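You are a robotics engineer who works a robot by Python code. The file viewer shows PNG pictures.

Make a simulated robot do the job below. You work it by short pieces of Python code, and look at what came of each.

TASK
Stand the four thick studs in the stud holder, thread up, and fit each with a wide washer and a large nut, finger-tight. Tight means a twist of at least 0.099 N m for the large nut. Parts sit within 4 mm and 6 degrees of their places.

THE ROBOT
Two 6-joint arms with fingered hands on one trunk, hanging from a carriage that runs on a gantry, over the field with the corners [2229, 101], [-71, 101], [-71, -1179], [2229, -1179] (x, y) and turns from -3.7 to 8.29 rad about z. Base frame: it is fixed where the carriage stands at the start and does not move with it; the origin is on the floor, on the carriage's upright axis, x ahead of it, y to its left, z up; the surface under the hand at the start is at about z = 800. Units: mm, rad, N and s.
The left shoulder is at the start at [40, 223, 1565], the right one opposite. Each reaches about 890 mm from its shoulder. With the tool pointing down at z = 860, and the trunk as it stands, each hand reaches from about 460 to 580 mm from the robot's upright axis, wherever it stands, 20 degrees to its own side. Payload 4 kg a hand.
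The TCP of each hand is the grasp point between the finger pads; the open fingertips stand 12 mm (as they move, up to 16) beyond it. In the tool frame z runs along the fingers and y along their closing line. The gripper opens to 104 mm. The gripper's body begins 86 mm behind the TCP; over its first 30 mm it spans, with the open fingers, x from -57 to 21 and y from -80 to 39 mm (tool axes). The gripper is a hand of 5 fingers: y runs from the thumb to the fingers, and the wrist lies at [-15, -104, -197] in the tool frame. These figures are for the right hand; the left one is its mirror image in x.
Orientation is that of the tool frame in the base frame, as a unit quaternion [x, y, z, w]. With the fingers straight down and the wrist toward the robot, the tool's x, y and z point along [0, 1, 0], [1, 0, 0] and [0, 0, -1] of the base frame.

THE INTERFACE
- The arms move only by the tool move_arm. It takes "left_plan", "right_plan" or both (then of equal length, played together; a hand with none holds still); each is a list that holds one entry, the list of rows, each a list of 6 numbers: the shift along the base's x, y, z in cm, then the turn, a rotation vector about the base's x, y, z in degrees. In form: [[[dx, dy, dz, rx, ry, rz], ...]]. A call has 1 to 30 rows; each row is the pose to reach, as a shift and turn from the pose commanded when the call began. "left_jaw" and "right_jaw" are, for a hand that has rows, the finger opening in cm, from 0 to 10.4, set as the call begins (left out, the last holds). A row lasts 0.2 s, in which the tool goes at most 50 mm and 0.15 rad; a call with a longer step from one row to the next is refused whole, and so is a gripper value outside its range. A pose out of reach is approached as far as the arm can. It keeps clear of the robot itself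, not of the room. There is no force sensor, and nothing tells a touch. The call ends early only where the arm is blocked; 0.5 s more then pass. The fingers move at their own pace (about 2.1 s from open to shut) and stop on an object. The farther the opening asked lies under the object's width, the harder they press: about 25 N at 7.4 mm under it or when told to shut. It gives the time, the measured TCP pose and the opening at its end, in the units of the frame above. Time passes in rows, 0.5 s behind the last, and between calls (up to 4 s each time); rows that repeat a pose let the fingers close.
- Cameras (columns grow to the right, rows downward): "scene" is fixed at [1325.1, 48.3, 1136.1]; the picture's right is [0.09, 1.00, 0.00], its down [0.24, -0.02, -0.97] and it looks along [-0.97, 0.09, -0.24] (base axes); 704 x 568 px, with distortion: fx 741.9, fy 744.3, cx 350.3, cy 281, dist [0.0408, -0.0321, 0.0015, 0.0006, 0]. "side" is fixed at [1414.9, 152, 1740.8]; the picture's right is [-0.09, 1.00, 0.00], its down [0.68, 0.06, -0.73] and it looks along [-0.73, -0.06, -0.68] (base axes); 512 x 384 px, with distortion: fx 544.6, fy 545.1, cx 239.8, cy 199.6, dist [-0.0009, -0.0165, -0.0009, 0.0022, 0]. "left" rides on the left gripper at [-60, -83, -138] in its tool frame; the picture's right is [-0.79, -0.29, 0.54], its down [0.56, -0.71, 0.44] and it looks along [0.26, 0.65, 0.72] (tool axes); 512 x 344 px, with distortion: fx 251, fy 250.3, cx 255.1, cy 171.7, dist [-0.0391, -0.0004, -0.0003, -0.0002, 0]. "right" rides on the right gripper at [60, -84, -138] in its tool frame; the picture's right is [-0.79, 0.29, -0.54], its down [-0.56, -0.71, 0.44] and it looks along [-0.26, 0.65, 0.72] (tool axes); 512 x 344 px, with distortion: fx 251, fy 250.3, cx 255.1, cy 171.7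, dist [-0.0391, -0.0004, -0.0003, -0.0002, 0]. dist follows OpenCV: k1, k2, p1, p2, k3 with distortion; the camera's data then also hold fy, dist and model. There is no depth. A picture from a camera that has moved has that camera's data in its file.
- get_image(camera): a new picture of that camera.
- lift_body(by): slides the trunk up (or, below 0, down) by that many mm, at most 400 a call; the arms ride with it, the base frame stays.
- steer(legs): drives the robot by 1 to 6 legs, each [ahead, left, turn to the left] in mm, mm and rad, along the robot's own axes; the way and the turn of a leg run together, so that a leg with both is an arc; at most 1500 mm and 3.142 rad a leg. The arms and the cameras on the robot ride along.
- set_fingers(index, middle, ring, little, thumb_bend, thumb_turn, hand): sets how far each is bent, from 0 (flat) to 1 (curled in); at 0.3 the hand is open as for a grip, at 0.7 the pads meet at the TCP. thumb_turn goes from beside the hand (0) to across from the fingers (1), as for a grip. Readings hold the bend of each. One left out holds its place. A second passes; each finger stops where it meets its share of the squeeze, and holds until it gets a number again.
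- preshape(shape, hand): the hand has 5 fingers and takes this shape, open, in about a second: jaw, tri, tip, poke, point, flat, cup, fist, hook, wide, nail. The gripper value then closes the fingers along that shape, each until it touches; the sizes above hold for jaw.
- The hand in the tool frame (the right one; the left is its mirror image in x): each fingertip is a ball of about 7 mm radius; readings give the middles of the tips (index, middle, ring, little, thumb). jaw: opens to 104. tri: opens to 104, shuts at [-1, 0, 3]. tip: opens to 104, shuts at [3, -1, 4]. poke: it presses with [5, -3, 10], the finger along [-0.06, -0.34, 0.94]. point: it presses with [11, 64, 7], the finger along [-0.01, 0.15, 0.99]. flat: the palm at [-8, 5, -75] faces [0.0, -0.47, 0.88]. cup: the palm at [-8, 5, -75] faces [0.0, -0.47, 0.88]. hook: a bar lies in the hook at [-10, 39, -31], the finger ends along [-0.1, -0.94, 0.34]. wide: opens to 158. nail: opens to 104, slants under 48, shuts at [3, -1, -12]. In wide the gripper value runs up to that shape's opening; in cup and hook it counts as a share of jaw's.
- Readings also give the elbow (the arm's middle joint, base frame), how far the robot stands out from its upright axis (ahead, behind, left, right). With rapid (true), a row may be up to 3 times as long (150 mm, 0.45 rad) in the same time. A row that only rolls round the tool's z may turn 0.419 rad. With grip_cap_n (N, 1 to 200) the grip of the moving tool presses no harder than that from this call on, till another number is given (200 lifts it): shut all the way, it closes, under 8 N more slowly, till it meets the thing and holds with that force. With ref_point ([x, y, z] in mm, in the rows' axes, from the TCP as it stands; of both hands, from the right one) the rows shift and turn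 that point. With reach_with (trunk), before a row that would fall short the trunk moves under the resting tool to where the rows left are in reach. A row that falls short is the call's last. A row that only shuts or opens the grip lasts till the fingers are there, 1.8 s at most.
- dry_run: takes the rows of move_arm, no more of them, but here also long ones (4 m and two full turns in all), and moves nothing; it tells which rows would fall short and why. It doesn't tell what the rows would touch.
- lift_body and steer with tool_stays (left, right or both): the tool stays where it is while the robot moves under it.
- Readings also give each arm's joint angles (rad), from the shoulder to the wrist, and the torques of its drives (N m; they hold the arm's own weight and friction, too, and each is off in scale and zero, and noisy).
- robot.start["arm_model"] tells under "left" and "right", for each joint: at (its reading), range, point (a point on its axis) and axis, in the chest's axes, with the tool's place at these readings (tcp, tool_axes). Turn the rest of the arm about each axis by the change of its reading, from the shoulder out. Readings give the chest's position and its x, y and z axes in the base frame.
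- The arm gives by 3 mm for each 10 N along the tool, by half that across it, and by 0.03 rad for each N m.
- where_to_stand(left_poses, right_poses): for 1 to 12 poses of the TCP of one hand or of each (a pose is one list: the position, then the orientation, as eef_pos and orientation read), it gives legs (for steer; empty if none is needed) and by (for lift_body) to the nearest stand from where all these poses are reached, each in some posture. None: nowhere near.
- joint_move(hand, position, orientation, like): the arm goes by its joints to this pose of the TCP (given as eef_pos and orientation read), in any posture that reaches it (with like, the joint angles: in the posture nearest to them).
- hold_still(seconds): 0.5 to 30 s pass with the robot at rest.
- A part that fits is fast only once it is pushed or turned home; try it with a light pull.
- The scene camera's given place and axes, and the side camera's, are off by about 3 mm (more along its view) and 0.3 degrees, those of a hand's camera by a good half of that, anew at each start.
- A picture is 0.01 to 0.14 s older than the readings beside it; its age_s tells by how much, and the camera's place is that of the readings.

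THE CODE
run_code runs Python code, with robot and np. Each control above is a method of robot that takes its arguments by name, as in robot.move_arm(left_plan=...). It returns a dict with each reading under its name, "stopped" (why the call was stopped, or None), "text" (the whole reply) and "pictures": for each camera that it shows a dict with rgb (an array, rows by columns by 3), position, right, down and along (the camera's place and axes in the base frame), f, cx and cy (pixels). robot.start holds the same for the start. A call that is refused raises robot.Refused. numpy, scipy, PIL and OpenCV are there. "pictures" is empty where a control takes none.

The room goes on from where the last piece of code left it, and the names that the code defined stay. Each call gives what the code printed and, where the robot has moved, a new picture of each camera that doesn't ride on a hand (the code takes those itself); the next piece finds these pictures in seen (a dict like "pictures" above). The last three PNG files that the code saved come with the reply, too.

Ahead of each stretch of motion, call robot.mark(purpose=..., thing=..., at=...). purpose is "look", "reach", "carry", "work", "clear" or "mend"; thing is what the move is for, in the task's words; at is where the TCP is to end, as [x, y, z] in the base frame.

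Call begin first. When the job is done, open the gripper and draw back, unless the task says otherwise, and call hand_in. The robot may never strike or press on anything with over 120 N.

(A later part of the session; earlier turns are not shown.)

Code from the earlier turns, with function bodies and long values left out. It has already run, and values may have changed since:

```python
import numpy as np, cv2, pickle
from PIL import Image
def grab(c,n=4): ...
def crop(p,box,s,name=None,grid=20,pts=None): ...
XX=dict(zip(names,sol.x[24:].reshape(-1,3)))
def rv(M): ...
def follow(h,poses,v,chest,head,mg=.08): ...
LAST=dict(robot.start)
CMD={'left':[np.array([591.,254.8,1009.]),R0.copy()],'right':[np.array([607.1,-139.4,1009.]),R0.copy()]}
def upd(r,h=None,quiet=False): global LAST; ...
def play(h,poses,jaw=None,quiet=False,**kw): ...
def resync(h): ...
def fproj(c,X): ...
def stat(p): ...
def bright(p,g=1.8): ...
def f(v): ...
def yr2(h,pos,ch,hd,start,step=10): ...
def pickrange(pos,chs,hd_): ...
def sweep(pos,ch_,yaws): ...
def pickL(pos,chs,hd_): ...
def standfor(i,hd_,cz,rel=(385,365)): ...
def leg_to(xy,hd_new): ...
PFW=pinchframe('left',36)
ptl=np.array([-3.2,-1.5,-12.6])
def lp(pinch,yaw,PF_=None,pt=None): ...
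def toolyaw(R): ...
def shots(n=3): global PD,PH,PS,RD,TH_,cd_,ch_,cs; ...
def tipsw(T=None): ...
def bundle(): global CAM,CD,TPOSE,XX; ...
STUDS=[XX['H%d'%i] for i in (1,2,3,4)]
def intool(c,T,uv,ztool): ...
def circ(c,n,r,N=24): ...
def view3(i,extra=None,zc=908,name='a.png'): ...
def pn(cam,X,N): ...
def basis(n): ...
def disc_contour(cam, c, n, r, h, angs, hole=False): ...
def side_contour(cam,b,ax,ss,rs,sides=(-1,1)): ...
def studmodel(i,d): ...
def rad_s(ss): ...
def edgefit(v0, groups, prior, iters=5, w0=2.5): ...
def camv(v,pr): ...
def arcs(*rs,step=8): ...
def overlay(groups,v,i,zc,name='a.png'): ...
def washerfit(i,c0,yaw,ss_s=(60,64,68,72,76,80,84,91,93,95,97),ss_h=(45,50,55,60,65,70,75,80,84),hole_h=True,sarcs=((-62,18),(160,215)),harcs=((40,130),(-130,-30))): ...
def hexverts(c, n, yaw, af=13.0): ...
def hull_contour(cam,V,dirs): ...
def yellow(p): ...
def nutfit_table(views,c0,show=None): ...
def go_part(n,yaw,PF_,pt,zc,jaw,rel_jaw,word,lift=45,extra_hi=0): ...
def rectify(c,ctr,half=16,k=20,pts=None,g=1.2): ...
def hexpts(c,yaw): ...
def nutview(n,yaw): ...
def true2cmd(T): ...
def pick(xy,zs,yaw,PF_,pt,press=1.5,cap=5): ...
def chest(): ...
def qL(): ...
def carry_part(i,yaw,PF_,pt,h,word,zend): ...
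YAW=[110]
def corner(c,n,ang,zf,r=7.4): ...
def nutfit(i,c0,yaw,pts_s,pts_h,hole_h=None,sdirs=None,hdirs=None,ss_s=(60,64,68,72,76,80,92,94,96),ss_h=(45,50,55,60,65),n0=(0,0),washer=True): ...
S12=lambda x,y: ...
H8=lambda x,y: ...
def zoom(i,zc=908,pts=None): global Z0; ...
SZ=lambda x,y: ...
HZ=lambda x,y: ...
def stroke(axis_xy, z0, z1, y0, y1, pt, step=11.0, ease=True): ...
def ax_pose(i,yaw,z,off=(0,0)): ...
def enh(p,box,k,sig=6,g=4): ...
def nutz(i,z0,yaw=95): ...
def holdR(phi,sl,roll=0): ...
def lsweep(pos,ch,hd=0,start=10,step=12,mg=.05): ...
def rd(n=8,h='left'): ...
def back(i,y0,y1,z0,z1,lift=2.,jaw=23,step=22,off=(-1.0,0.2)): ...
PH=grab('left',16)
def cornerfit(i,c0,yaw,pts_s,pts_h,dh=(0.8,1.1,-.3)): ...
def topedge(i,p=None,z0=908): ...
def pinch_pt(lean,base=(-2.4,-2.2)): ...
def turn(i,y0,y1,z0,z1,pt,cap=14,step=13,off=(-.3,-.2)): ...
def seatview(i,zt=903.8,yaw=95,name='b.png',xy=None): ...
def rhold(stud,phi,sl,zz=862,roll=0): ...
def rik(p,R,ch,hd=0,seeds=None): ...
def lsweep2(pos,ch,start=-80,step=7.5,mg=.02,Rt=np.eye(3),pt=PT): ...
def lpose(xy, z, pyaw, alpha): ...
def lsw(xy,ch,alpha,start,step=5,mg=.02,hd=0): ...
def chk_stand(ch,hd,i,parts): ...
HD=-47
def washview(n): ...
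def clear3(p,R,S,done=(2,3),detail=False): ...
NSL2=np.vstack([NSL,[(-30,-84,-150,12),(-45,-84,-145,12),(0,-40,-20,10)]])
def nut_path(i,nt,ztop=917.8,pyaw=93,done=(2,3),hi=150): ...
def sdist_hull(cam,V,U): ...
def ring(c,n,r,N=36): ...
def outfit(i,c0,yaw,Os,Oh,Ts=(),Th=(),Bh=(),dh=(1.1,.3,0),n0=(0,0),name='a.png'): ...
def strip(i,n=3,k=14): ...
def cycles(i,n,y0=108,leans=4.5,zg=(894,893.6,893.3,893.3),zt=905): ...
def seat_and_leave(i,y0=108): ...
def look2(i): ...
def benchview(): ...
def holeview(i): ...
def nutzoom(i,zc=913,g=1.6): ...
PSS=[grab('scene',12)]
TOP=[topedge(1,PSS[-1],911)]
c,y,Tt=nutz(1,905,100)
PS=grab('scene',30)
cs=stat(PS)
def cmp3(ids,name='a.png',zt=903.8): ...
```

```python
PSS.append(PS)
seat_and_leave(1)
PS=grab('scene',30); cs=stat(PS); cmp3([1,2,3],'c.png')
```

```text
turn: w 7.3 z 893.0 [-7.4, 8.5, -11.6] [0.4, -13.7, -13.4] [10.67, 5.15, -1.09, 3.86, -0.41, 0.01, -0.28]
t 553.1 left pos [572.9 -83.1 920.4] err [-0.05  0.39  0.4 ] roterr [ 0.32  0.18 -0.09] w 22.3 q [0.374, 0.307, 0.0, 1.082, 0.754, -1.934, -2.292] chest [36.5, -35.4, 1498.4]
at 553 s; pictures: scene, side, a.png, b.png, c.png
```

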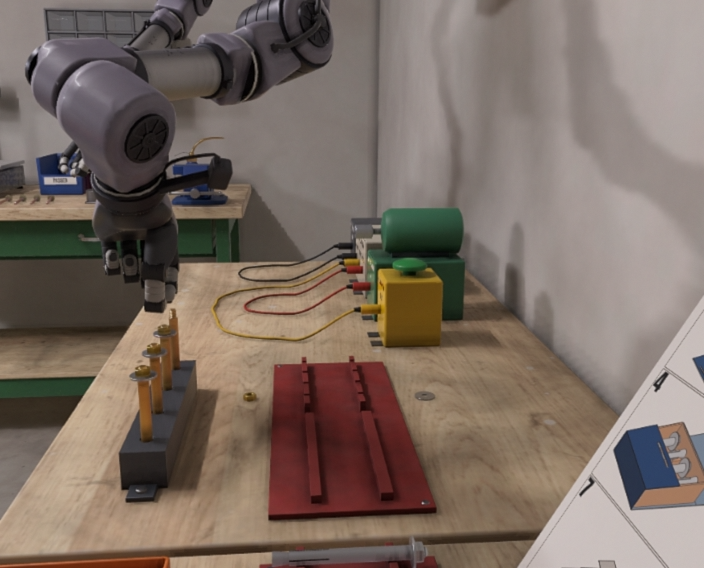

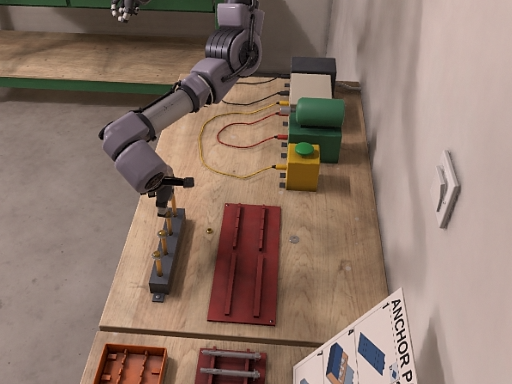

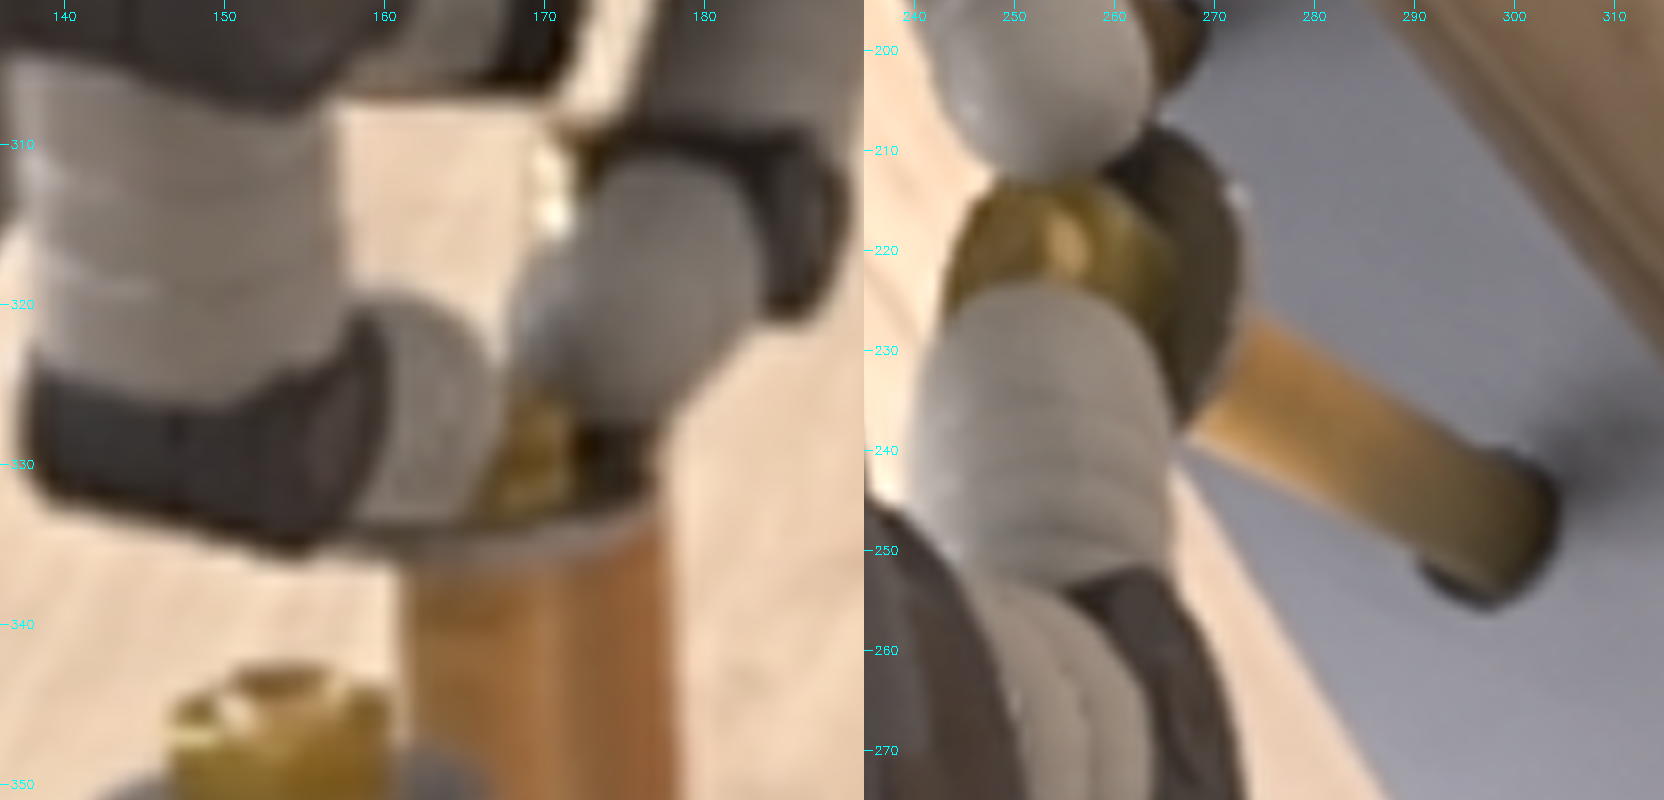

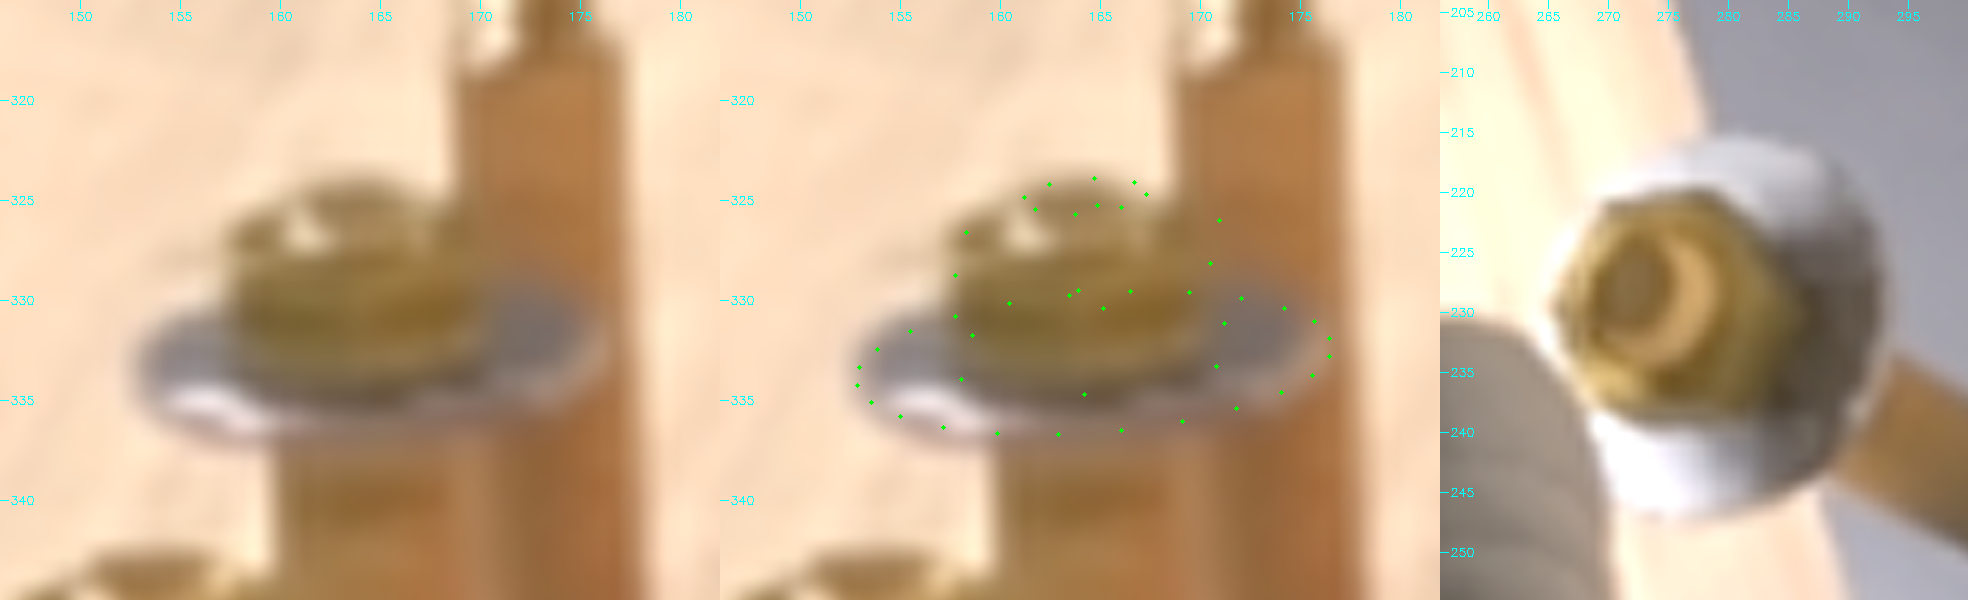

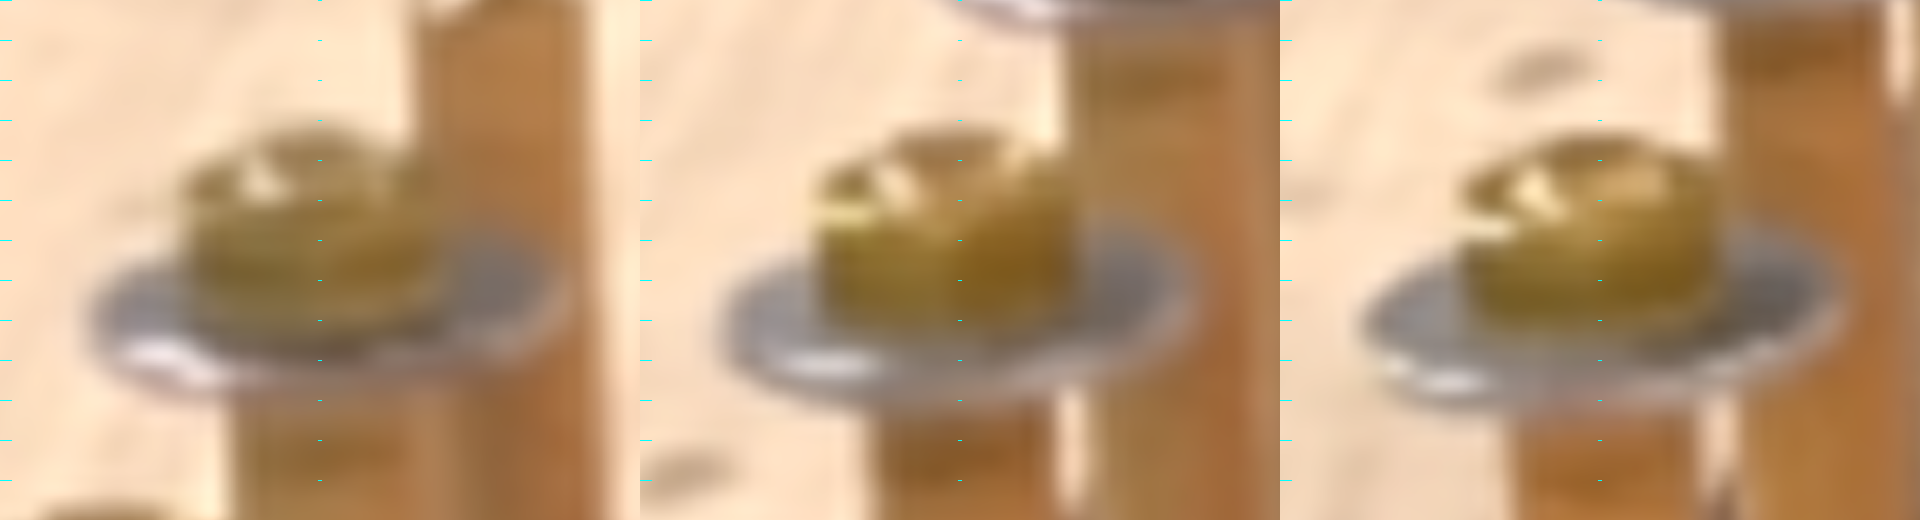

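```python
for x in (-23,):
    chk_stand(np.array([x,-35.1,1498.4]),HD,0,['W4','N2'])
print(LAST['chest position'],LAST['chest axes'],LAST['right_eef_pos'])
print([k for k in LAST.keys()])
```

```text
stud 0 hover 0.0 [ 0.35  0.04  1.06 -0.23 -2.    2.68] stroke (array([-0.23, -0.03,  0.84, -0.69, -1.9 , -2.64]), array([ 0.47,  0.46,  1.64,  1.1 , -0.76,  2.62]))
   W4 [-90, -75, -60, -45, -15, 0, 15, 30, 45, 60, 75, 90, 105]
   N2 [-135, -120, -105, -90, -75, -60, -45, -30, -15, 0, 15, 30, 45, 60, 75, 90]
[36.5, -35.4, 1498.4] [[0.6825, -0.7309, 0.0], [0.7309, 0.6825, -0.0001], [0.0001, 0.0001, 1.0]] [-210.2, -384.0, 974.7]
['stopped', 'text', 't', 'left_eef_pos', 'left_orientation', 'left_gripper_width', 'left_shape', 'left_bend', 'left_fingertips', 'left_joint angles', 'left_joint torques', 'left_elbow', 'right_eef_pos', 'right_orientation', 'right_gripper_width', 'right_shape', 'right_bend', 'right_fingertips', 'right_joint angles', 'right_joint torques', 'right_elbow', "left joints allow a turn about the tool's z of", 'trunk travel left (down, up)', 'robot x, y, heading', 'stands out', 'chest position', 'chest axes', 'pictures']
at 553 s; pictures: none, as the robot has not moved
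```

```python
hov=lp([XX['W4'][0],XX['W4'][1],807],3,PFW,ptl)
robot.mark(purpose='reach',thing='wide washer',at=hov[0].tolist())
leg,_,_=leg_to(np.array([-23,-35.1]),HD); print(leg)
upd(robot.steer(legs=[leg])); resync('left'); print(LAST['chest position'],LAST['left_eef_pos'],YAW)
path=go_part('W4',3,PFW,ptl,799.8+7.2+20,34,None,'wide washer',lift=15)
W=follow('left',path,qL(),*chest(),0.0); print(None if W is None else (W.min(0),W.max(0)))
print([round(clear3(p,R,NSL2,(1,2,3))) for p,R in path])
```

```text
[-40.812952422092884, -43.297148284035025, -0.0006762929156303166]
[-22.4, -35.0, 1497.8] [516.9, -82.8, 920.3] [-174]
28 [25, 34, 42, 44, 47, 52, 59, 67, 75, 81, 86, 92, 96, 93, 89, 86, 83, 80, 76, 71, 66, 61, 57, 56, 55, 48, 39, 33] every row is in reach
(array([-0.66,  0.34,  1.14, -0.42, -1.95, -2.27]), array([ 0.34,  0.88,  1.67,  1.49, -0.31,  1.68]))
[28, 36, 43, 49, 50, 54, 60, 68, 76, 81, 86, 92, 96, 93, 89, 86, 83, 80, 76, 71, 66, 61, 57, 56, 55, 48, 39, 32]
at 554 s; pictures: scene, side
```

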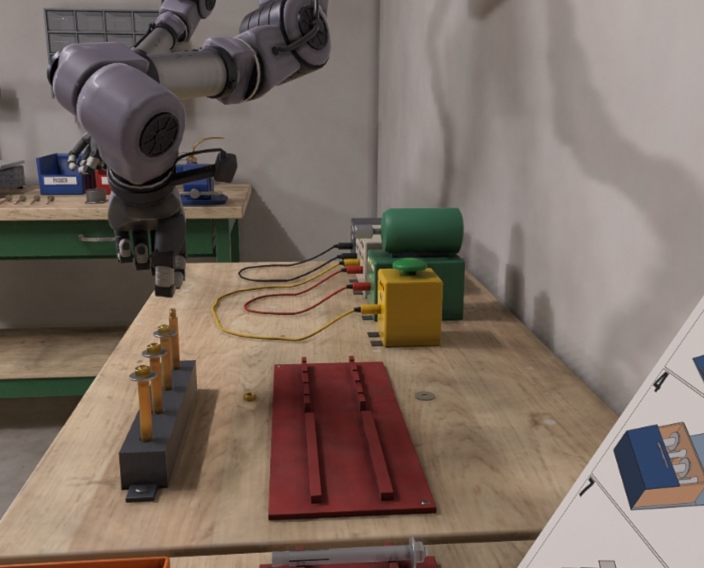

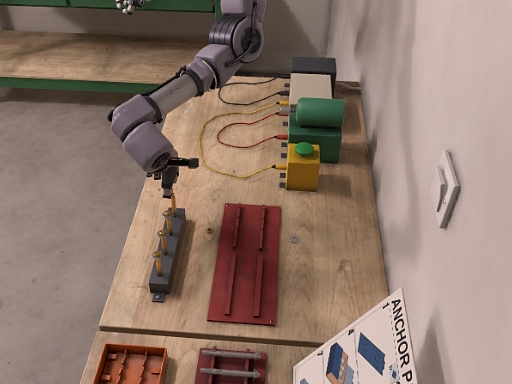

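```python
play('left',path,jaw=34); YAW[0]=3
shots(6); washview('W4')
```

```text
t 560.4 left pos [531.6 208.7 814. ] err [-2.71  0.42 -0.4 ] roterr [-0.18  0.14  0.16] w 33.4 q [-0.497, 0.485, 0.0, 1.197, -0.414, -0.511, 1.674] chest [-22.9, -35.0, 1497.8]
tips [[556.16 205.74 826.66]
 [508.02 202.88 827.11]] part [533.54 204.83 802.14] tool-cmd [-2.7   0.23 -0.17]
at 560 s; pictures: scene, side, a.png
```

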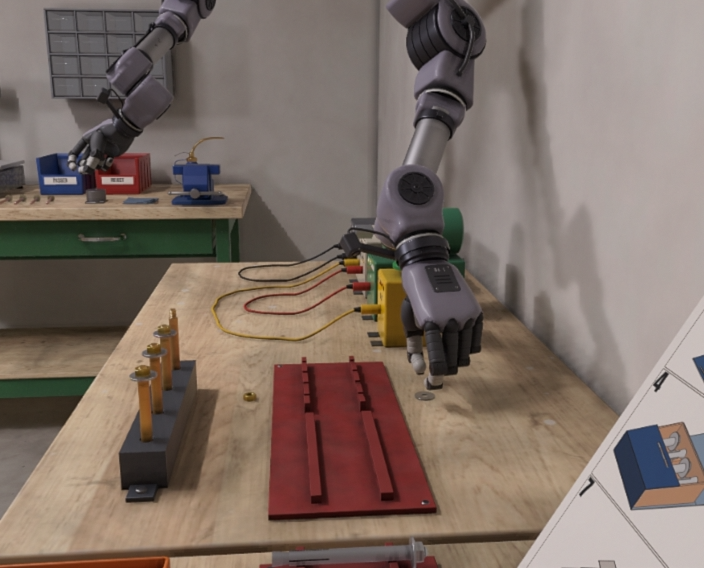

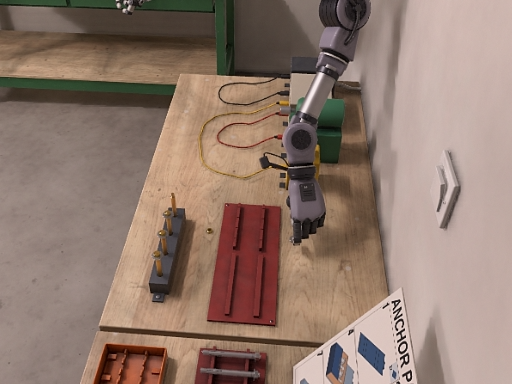

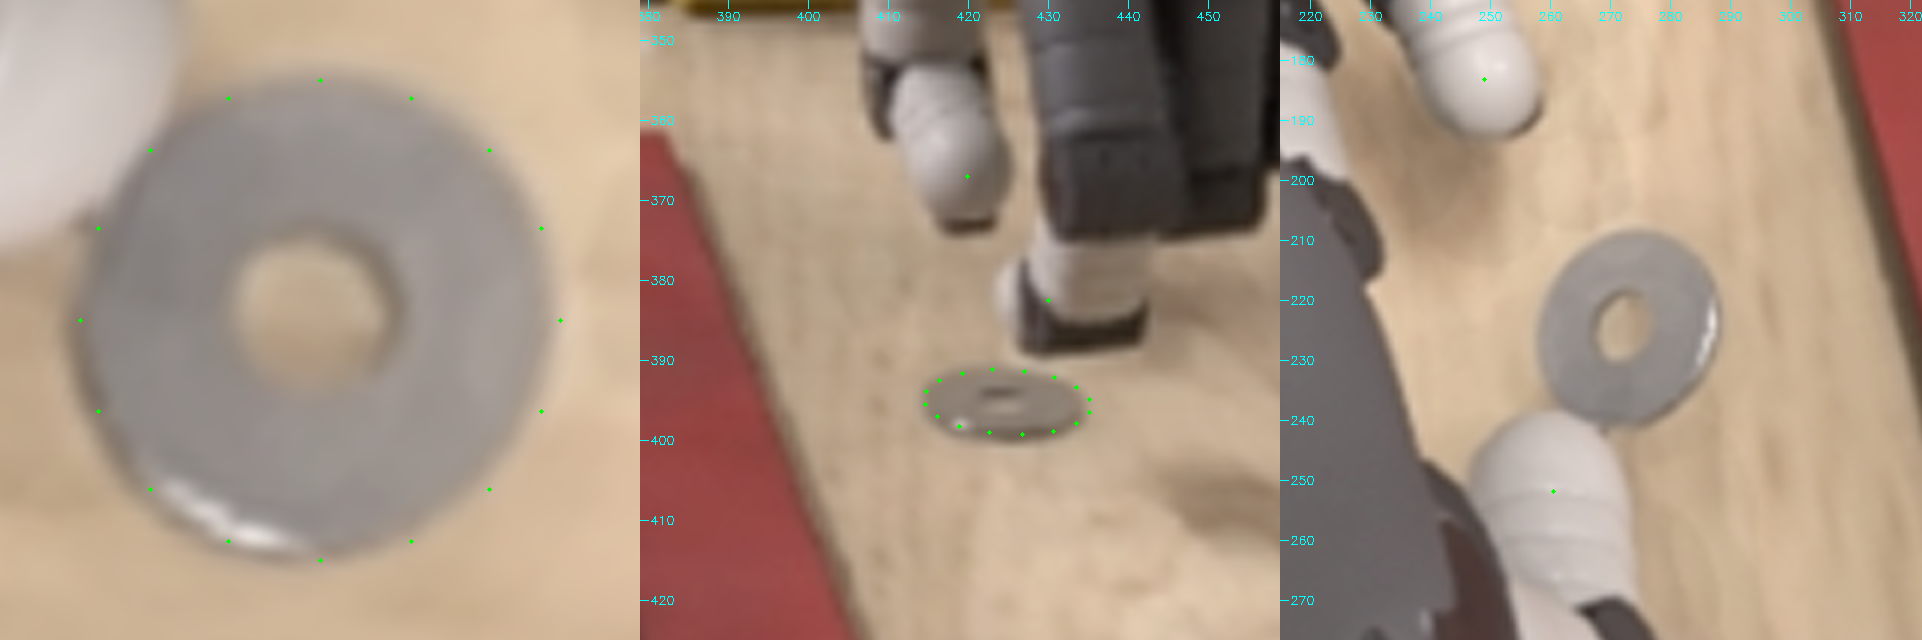

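```python
pick((533.3,205.1),799.8,3,PFW,ptl,press=2)
shots(4); benchview()
```

```text
t 561.5 left pos [535.6 207.4 795.3] err [-1.16 -0.92  2.73] roterr [-0.08  0.34  0.18] w 34.0 q [-0.431, 0.457, 0.0, 1.066, -0.487, -0.442, 1.712] chest [-22.7, -34.8, 1497.9]
[-0.4  -1.08  0.15 -0.88  0.24  0.14 -0.07] [-8.1, 23.3, -12.5] [-0.3, -24.3, -12.8]
t 562.6 left pos [536.1 207.  795.7] err [-0.66 -1.32  3.13] roterr [-0.24  0.32  0.18] w 18.0 q [-0.431, 0.459, 0.0, 1.068, -0.483, -0.442, 1.71] chest [-22.6, -34.8, 1497.8]
[-7.5, 12.8, -11.3] [-0.2, -19.1, -12.5]
[[550.3  202.97 806.7 ]
 [517.58 203.11 808.  ]]
at 563 s; pictures: scene, side, a.png
```

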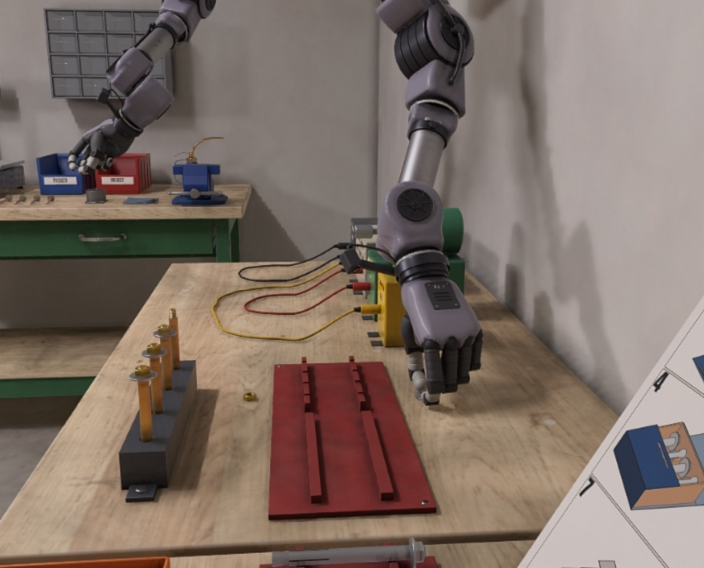

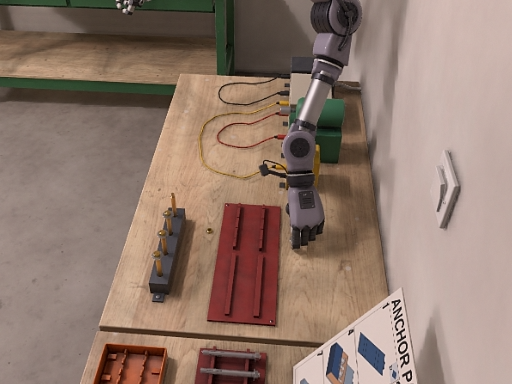

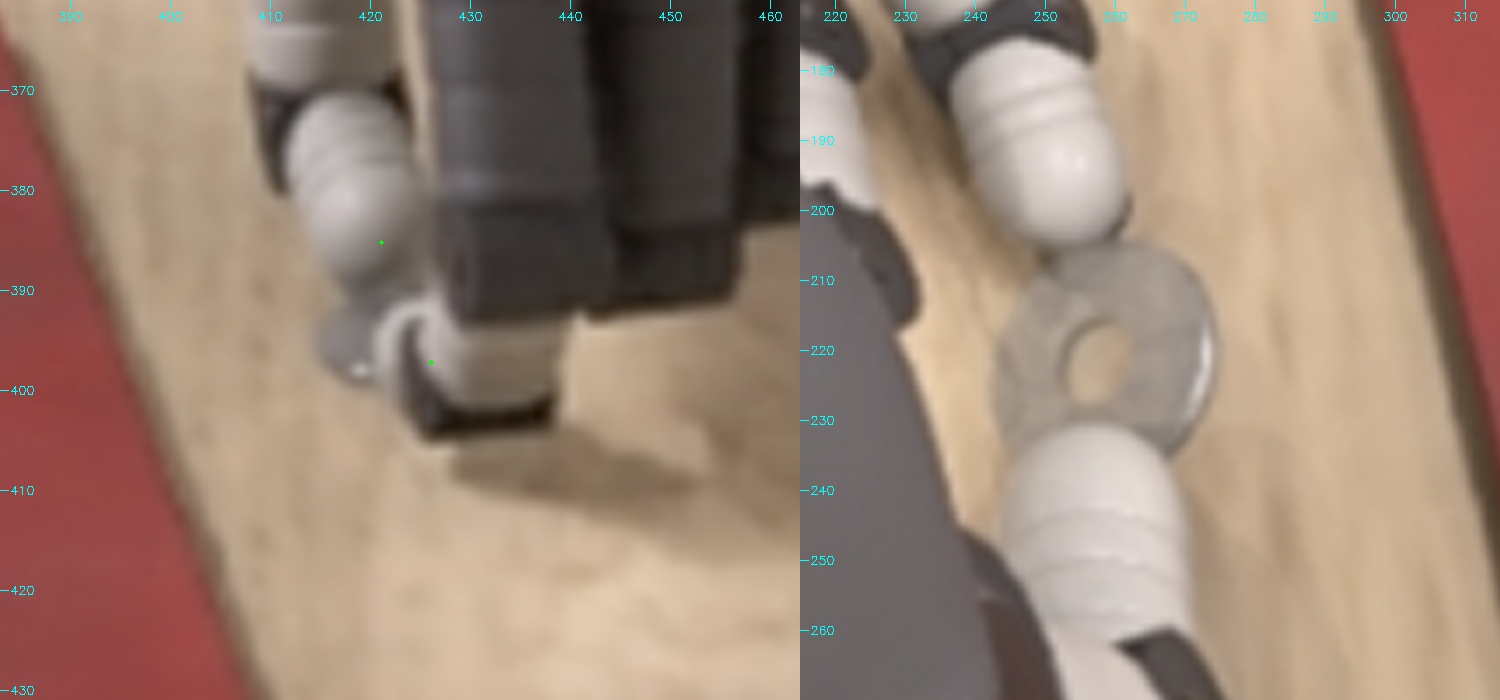

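```python
a=CMD['left']
robot.mark(purpose='carry',thing='wide washer',at=[STUDS[0][0],STUDS[0][1],895])
play('left',[(a[0]+[0,0,8],a[1]),(a[0]+[0,0,16],a[1])])
shots(4); benchview(); print(LAST['left_fingertips'])
```

```text
t 563.5 left pos [535.5 208.4 809.2] err [-1.26  0.08  0.63] roterr [-0.08  0.34  0.18] w 16.6 q [-0.475, 0.48, 0.0, 1.157, -0.428, -0.492, 1.677] chest [-22.8, -35.1, 1497.7]
[[549.96 204.61 820.46]
 [516.29 203.93 821.06]]
[[-6.9, 13.9, -12.0], [10.1, -4.5, -54.5], [25.4, -6.5, -63.6], [41.6, -9.6, -68.0], [-0.2, -19.1, -12.5]]
at 564 s; pictures: scene, side, a.png
```

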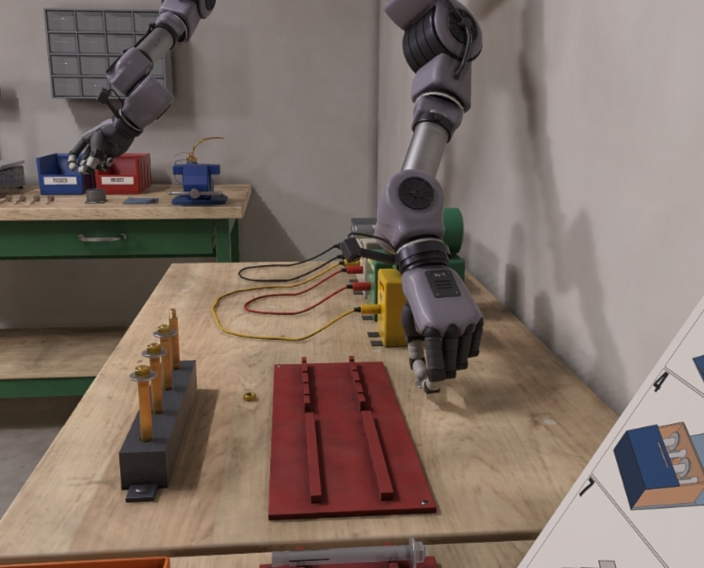

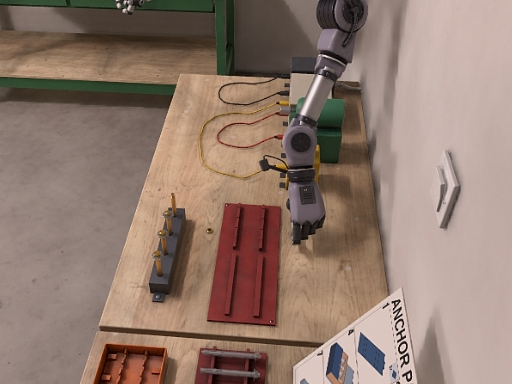

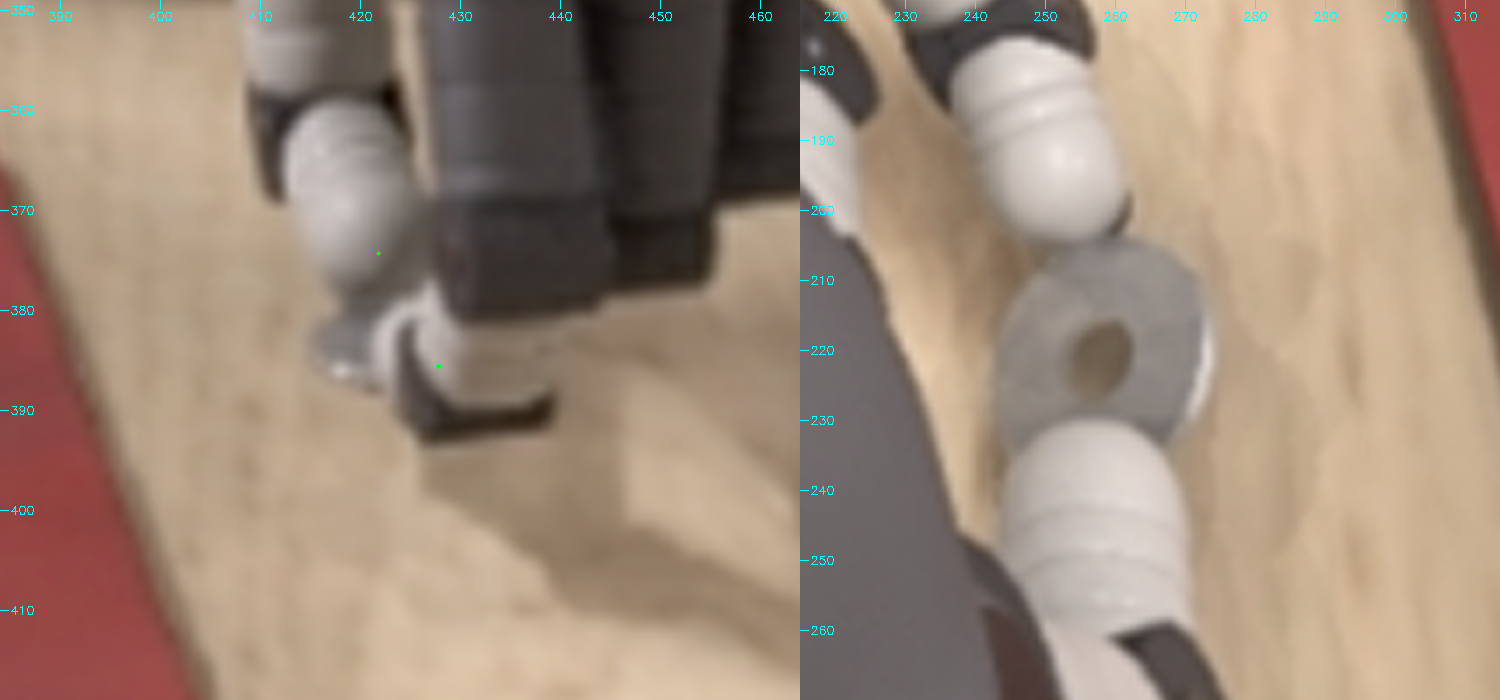

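```python
wt=intool(ch_,TH_,(258.0,221.3),-6.4); print(wt)
carry_part(0,80,PFW,wt+[-2.5,1,-1],8,'wide washer',-6); YAW[0]=80
shots(8); c,n,top,Tt=washerfit(0,TH_[0]+TH_[1]@wt,80)
```

```text
[-2.31 -2.32 -6.4 ]
[30, 36, 42, 46, 54, 63, 67, 71, 77, 76, 59, 42, 27, 15, 11, 1, -6] every row is in reach
(np.float64(-1.8370514040346704), np.float64(2.3768106694803492))
t 567.4 left pos [506.6 -78.5 907.5] err [-2.46  0.89  0.9 ] roterr [ 0.12  0.23 -0.05] w 16.2 q [0.262, -0.01, 0.0, 1.096, -0.45, -1.836, 2.374] chest [-22.8, -34.9, 1497.8]
[-6.9, 13.6, -11.5] [-0.2, -19.1, -12.5]
hand d [-0.15  0.72  0.91 -0.   -0.    0.  ] stud top [513.84 -80.91 906.  ] washer-top [-5.6   1.47  8.15] tilt [-4.47  0.41] in tool [-1.32 -1.22 -5.89] [11.99 11.77  4.51]
at 567 s; pictures: scene, side, a.png
```

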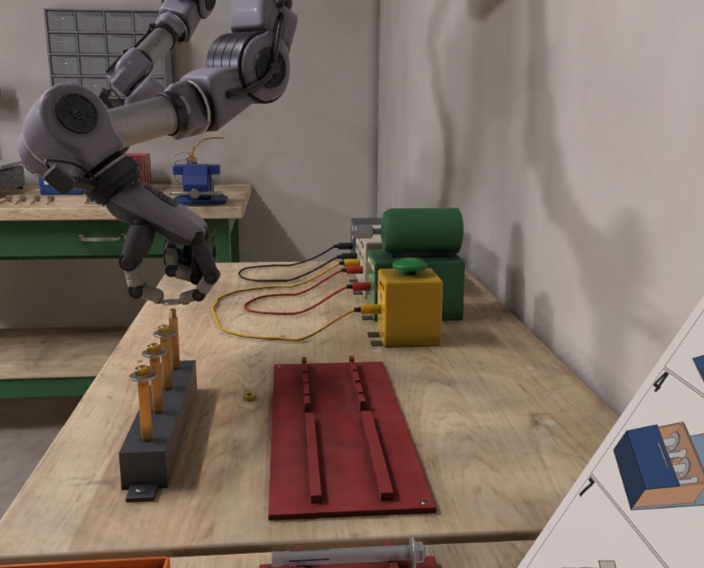

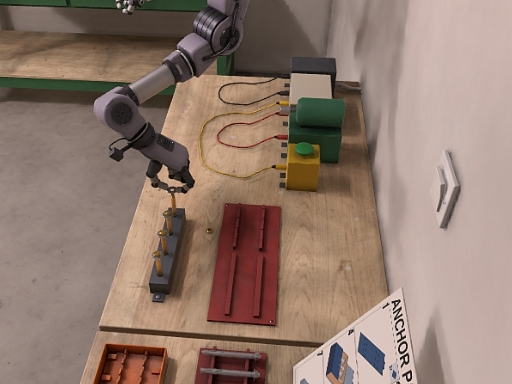

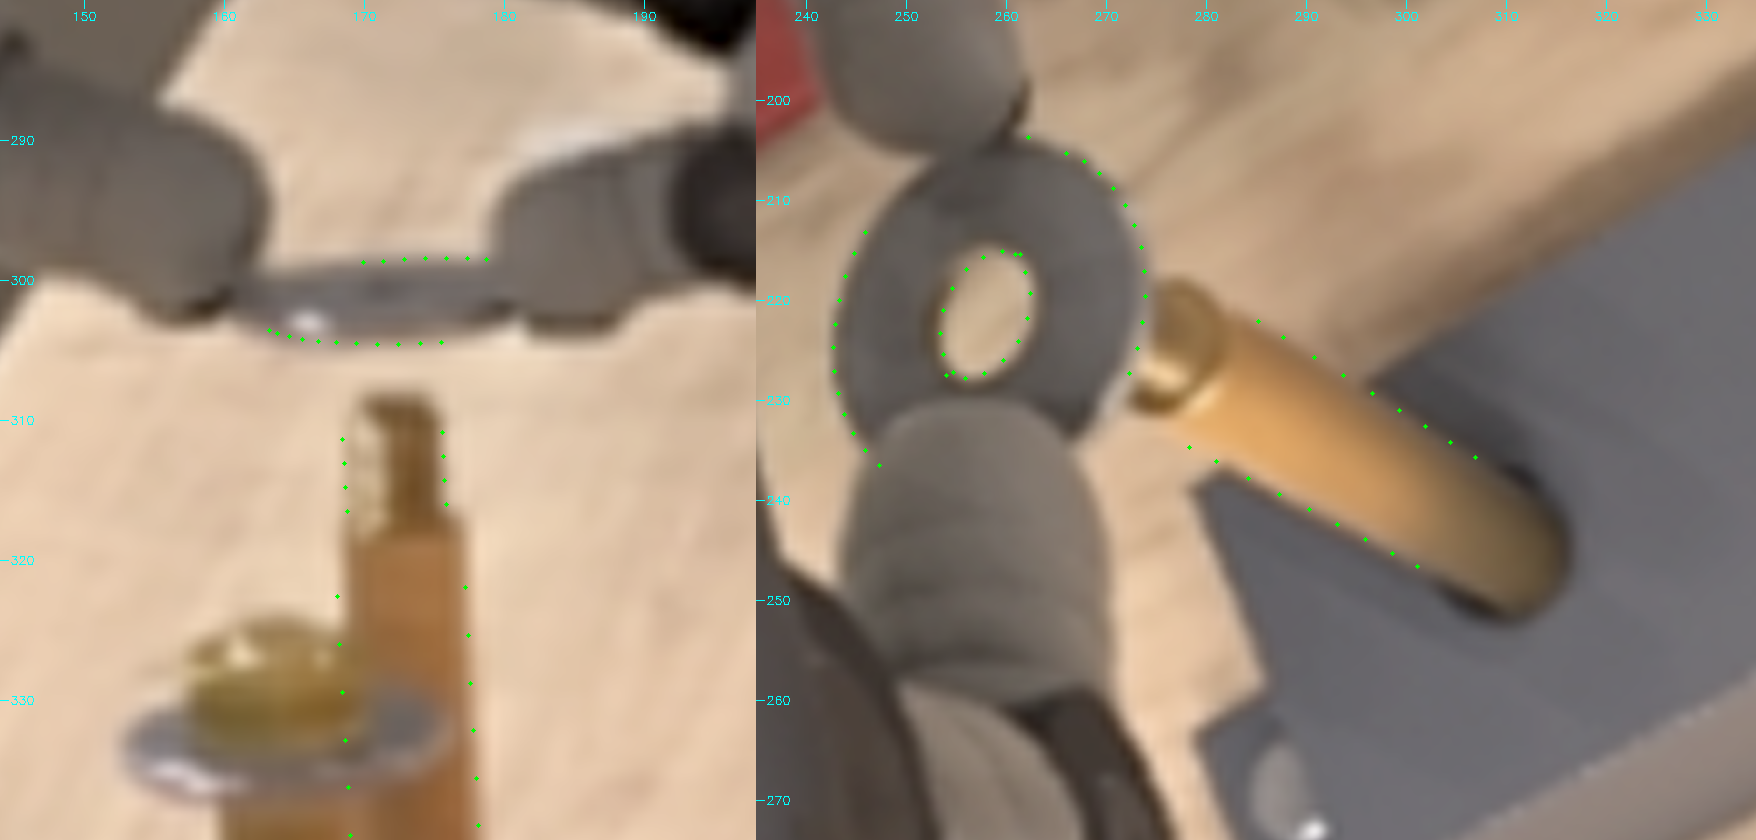

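```python
shots(16)
Image.fromarray(np.hstack([crop(bright(PS,1.4),(154,292,190,322),28,None,2),crop(bright(PH,1.6),(240,200,290,242),20,None,2)])).save('a.png')
for d in np.eye(3): 
    P0=np.r_[STUDS[0][:2],910.]
    print(fproj(ch_,P0+d)[0]-fproj(ch_,P0)[0],fproj(cs,P0+d)[0]-fproj(cs,P0)[0])
for z in (836.5,895,906,913): print(z,fproj(ch_,np.r_[STUDS[0][:2],z])[0],fproj(cs,np.r_[STUDS[0][:2],z])[0])
```

```text
[ 1.23 -0.79] [-0.13  0.24]
[-0.49 -1.26] [ 0.91 -0.02]
[-0.79 -0.46] [-0.05 -0.87]
836.5 [310.06 244.24] [175.17 367.7 ]
895 [277.45 225.28] [172.54 318.32]
906 [269.44 220.61] [172.02 308.86]
913 [263.92 217.4 ] [171.7  302.81]
at 567 s; pictures: none, as the robot has not moved
```

View /tmp/a.png

```text
The path /tmp/a.png does not exist. Please provide a valid path.
```

```python
import os; print(os.getcwd())
A=crop(bright(PS,1.4),(154,292,190,322),28,None,2); B=crop(bright(PH,1.6),(240,200,290,242),20,None,2); print(A.shape,B.shape)
Image.fromarray(np.hstack([A,B])).save('b.png')
```

```text
/workdir/runs/start0
(840, 1008, 3) (840, 1000, 3)
at 567 s; pictures: none, as the robot has not moved
```

```python
A=crop(bright(PS,1.4),(156,292,188,322),28,None,2)
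Image.fromarray(np.hstack([A,B])).save('a.png')
```

```text
at 567 s; pictures: a.png
```

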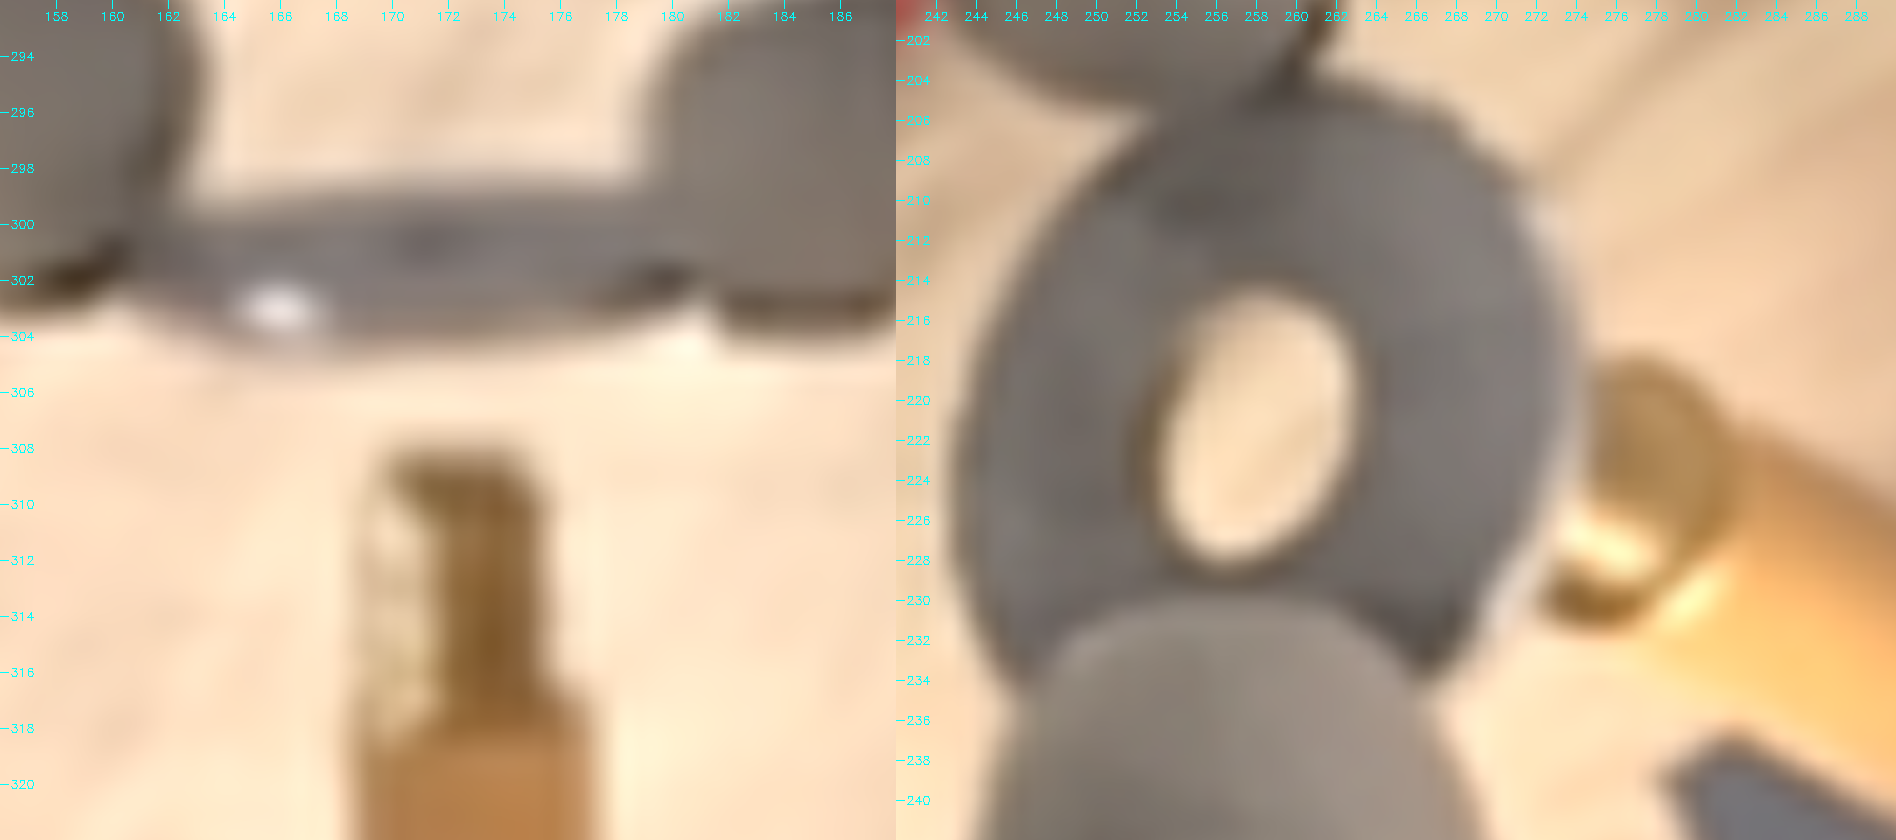

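```python
a=CMD['left']; d=np.array([4.6,1.2,-4.0])
play('left',[(a[0]+d*[.7,.7,.3],a[1]),(a[0]+d,a[1])])
shots(16); holeview(0)
for z in (895,906): print(z,fproj(ch_,np.r_[STUDS[0][:2],z])[0])
```

```text
t 568.2 left pos [511.3 -77.4 903. ] err [-2.36  0.79  0.4 ] roterr [ 0.    0.23 -0.05] w 16.2 q [0.274, -0.002, 0.0, 1.065, -0.442, -1.817, 2.377] chest [-22.8, -35.0, 1497.8]
tip px [172.02 308.86]
895 [269.45 228.14]
906 [260.91 223.54]
at 568 s; pictures: scene, side, a.png
```

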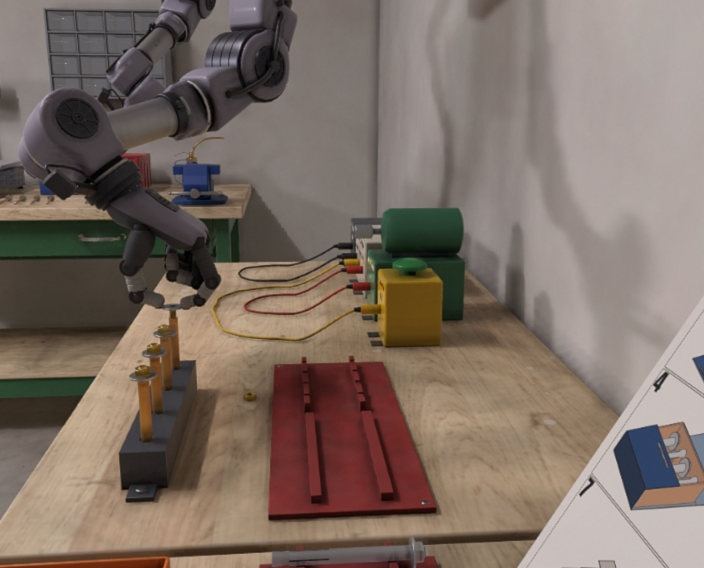

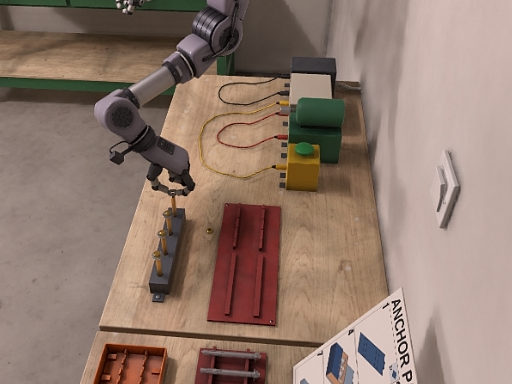

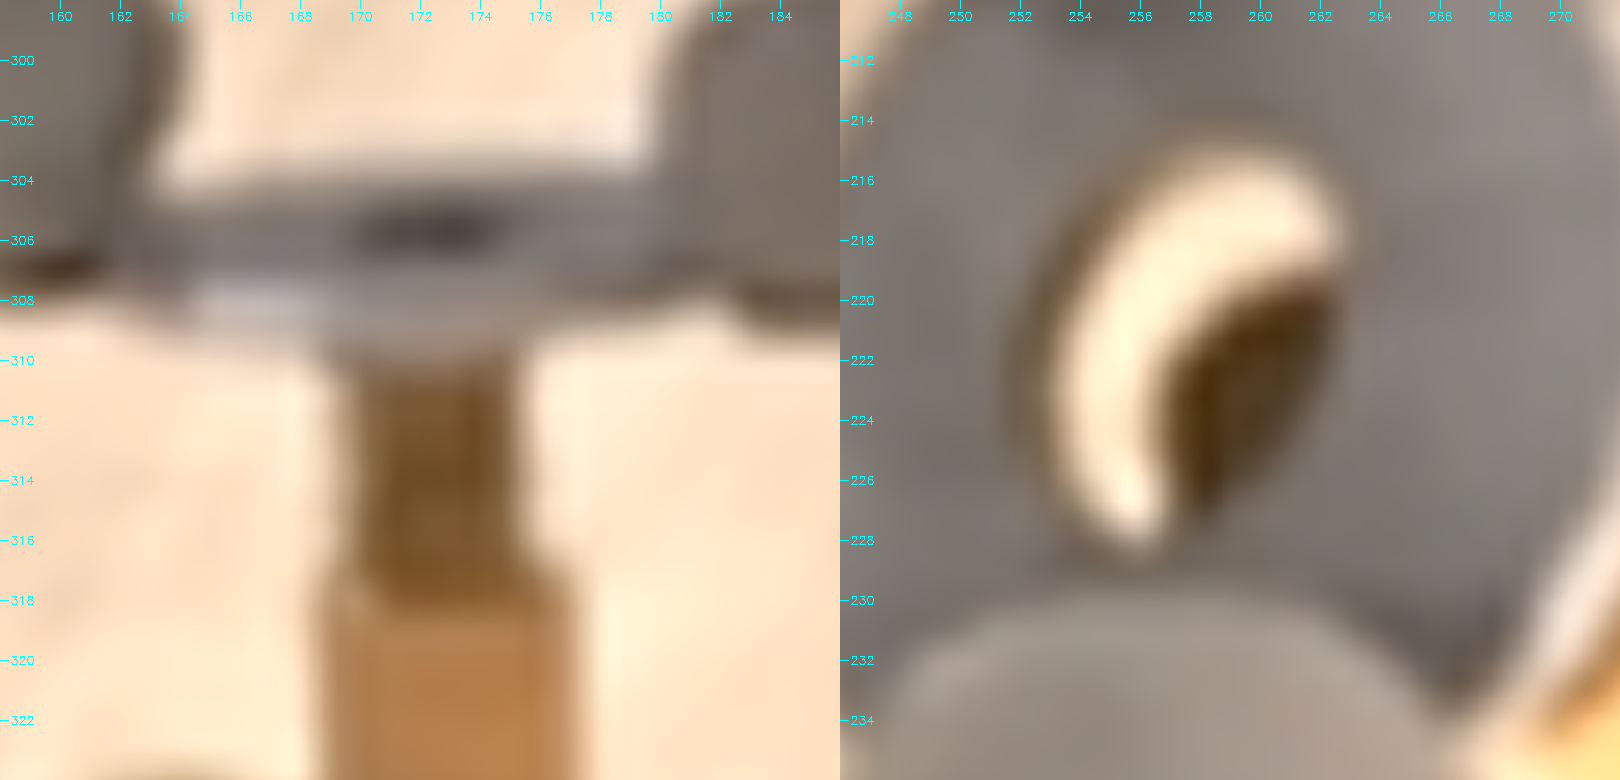

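```python
a=CMD['left']; d=np.array([-.1,-.25,-4.0])
play('left',[(a[0]+d*[1,1,.45],a[1]),(a[0]+d,a[1])])
shots(16); holeview(0)
```

```text
t 568.8 left pos [511.6 -77.5 899.8] err [-1.96  0.94  1.2 ] roterr [ 0.12  0.34 -0.05] w 16.2 q [0.278, -0.002, 0.0, 1.047, -0.44, -1.805, 2.382] chest [-22.8, -35.0, 1497.8]
tip px [172.02 308.86]
at 569 s; pictures: scene, side, a.png
```

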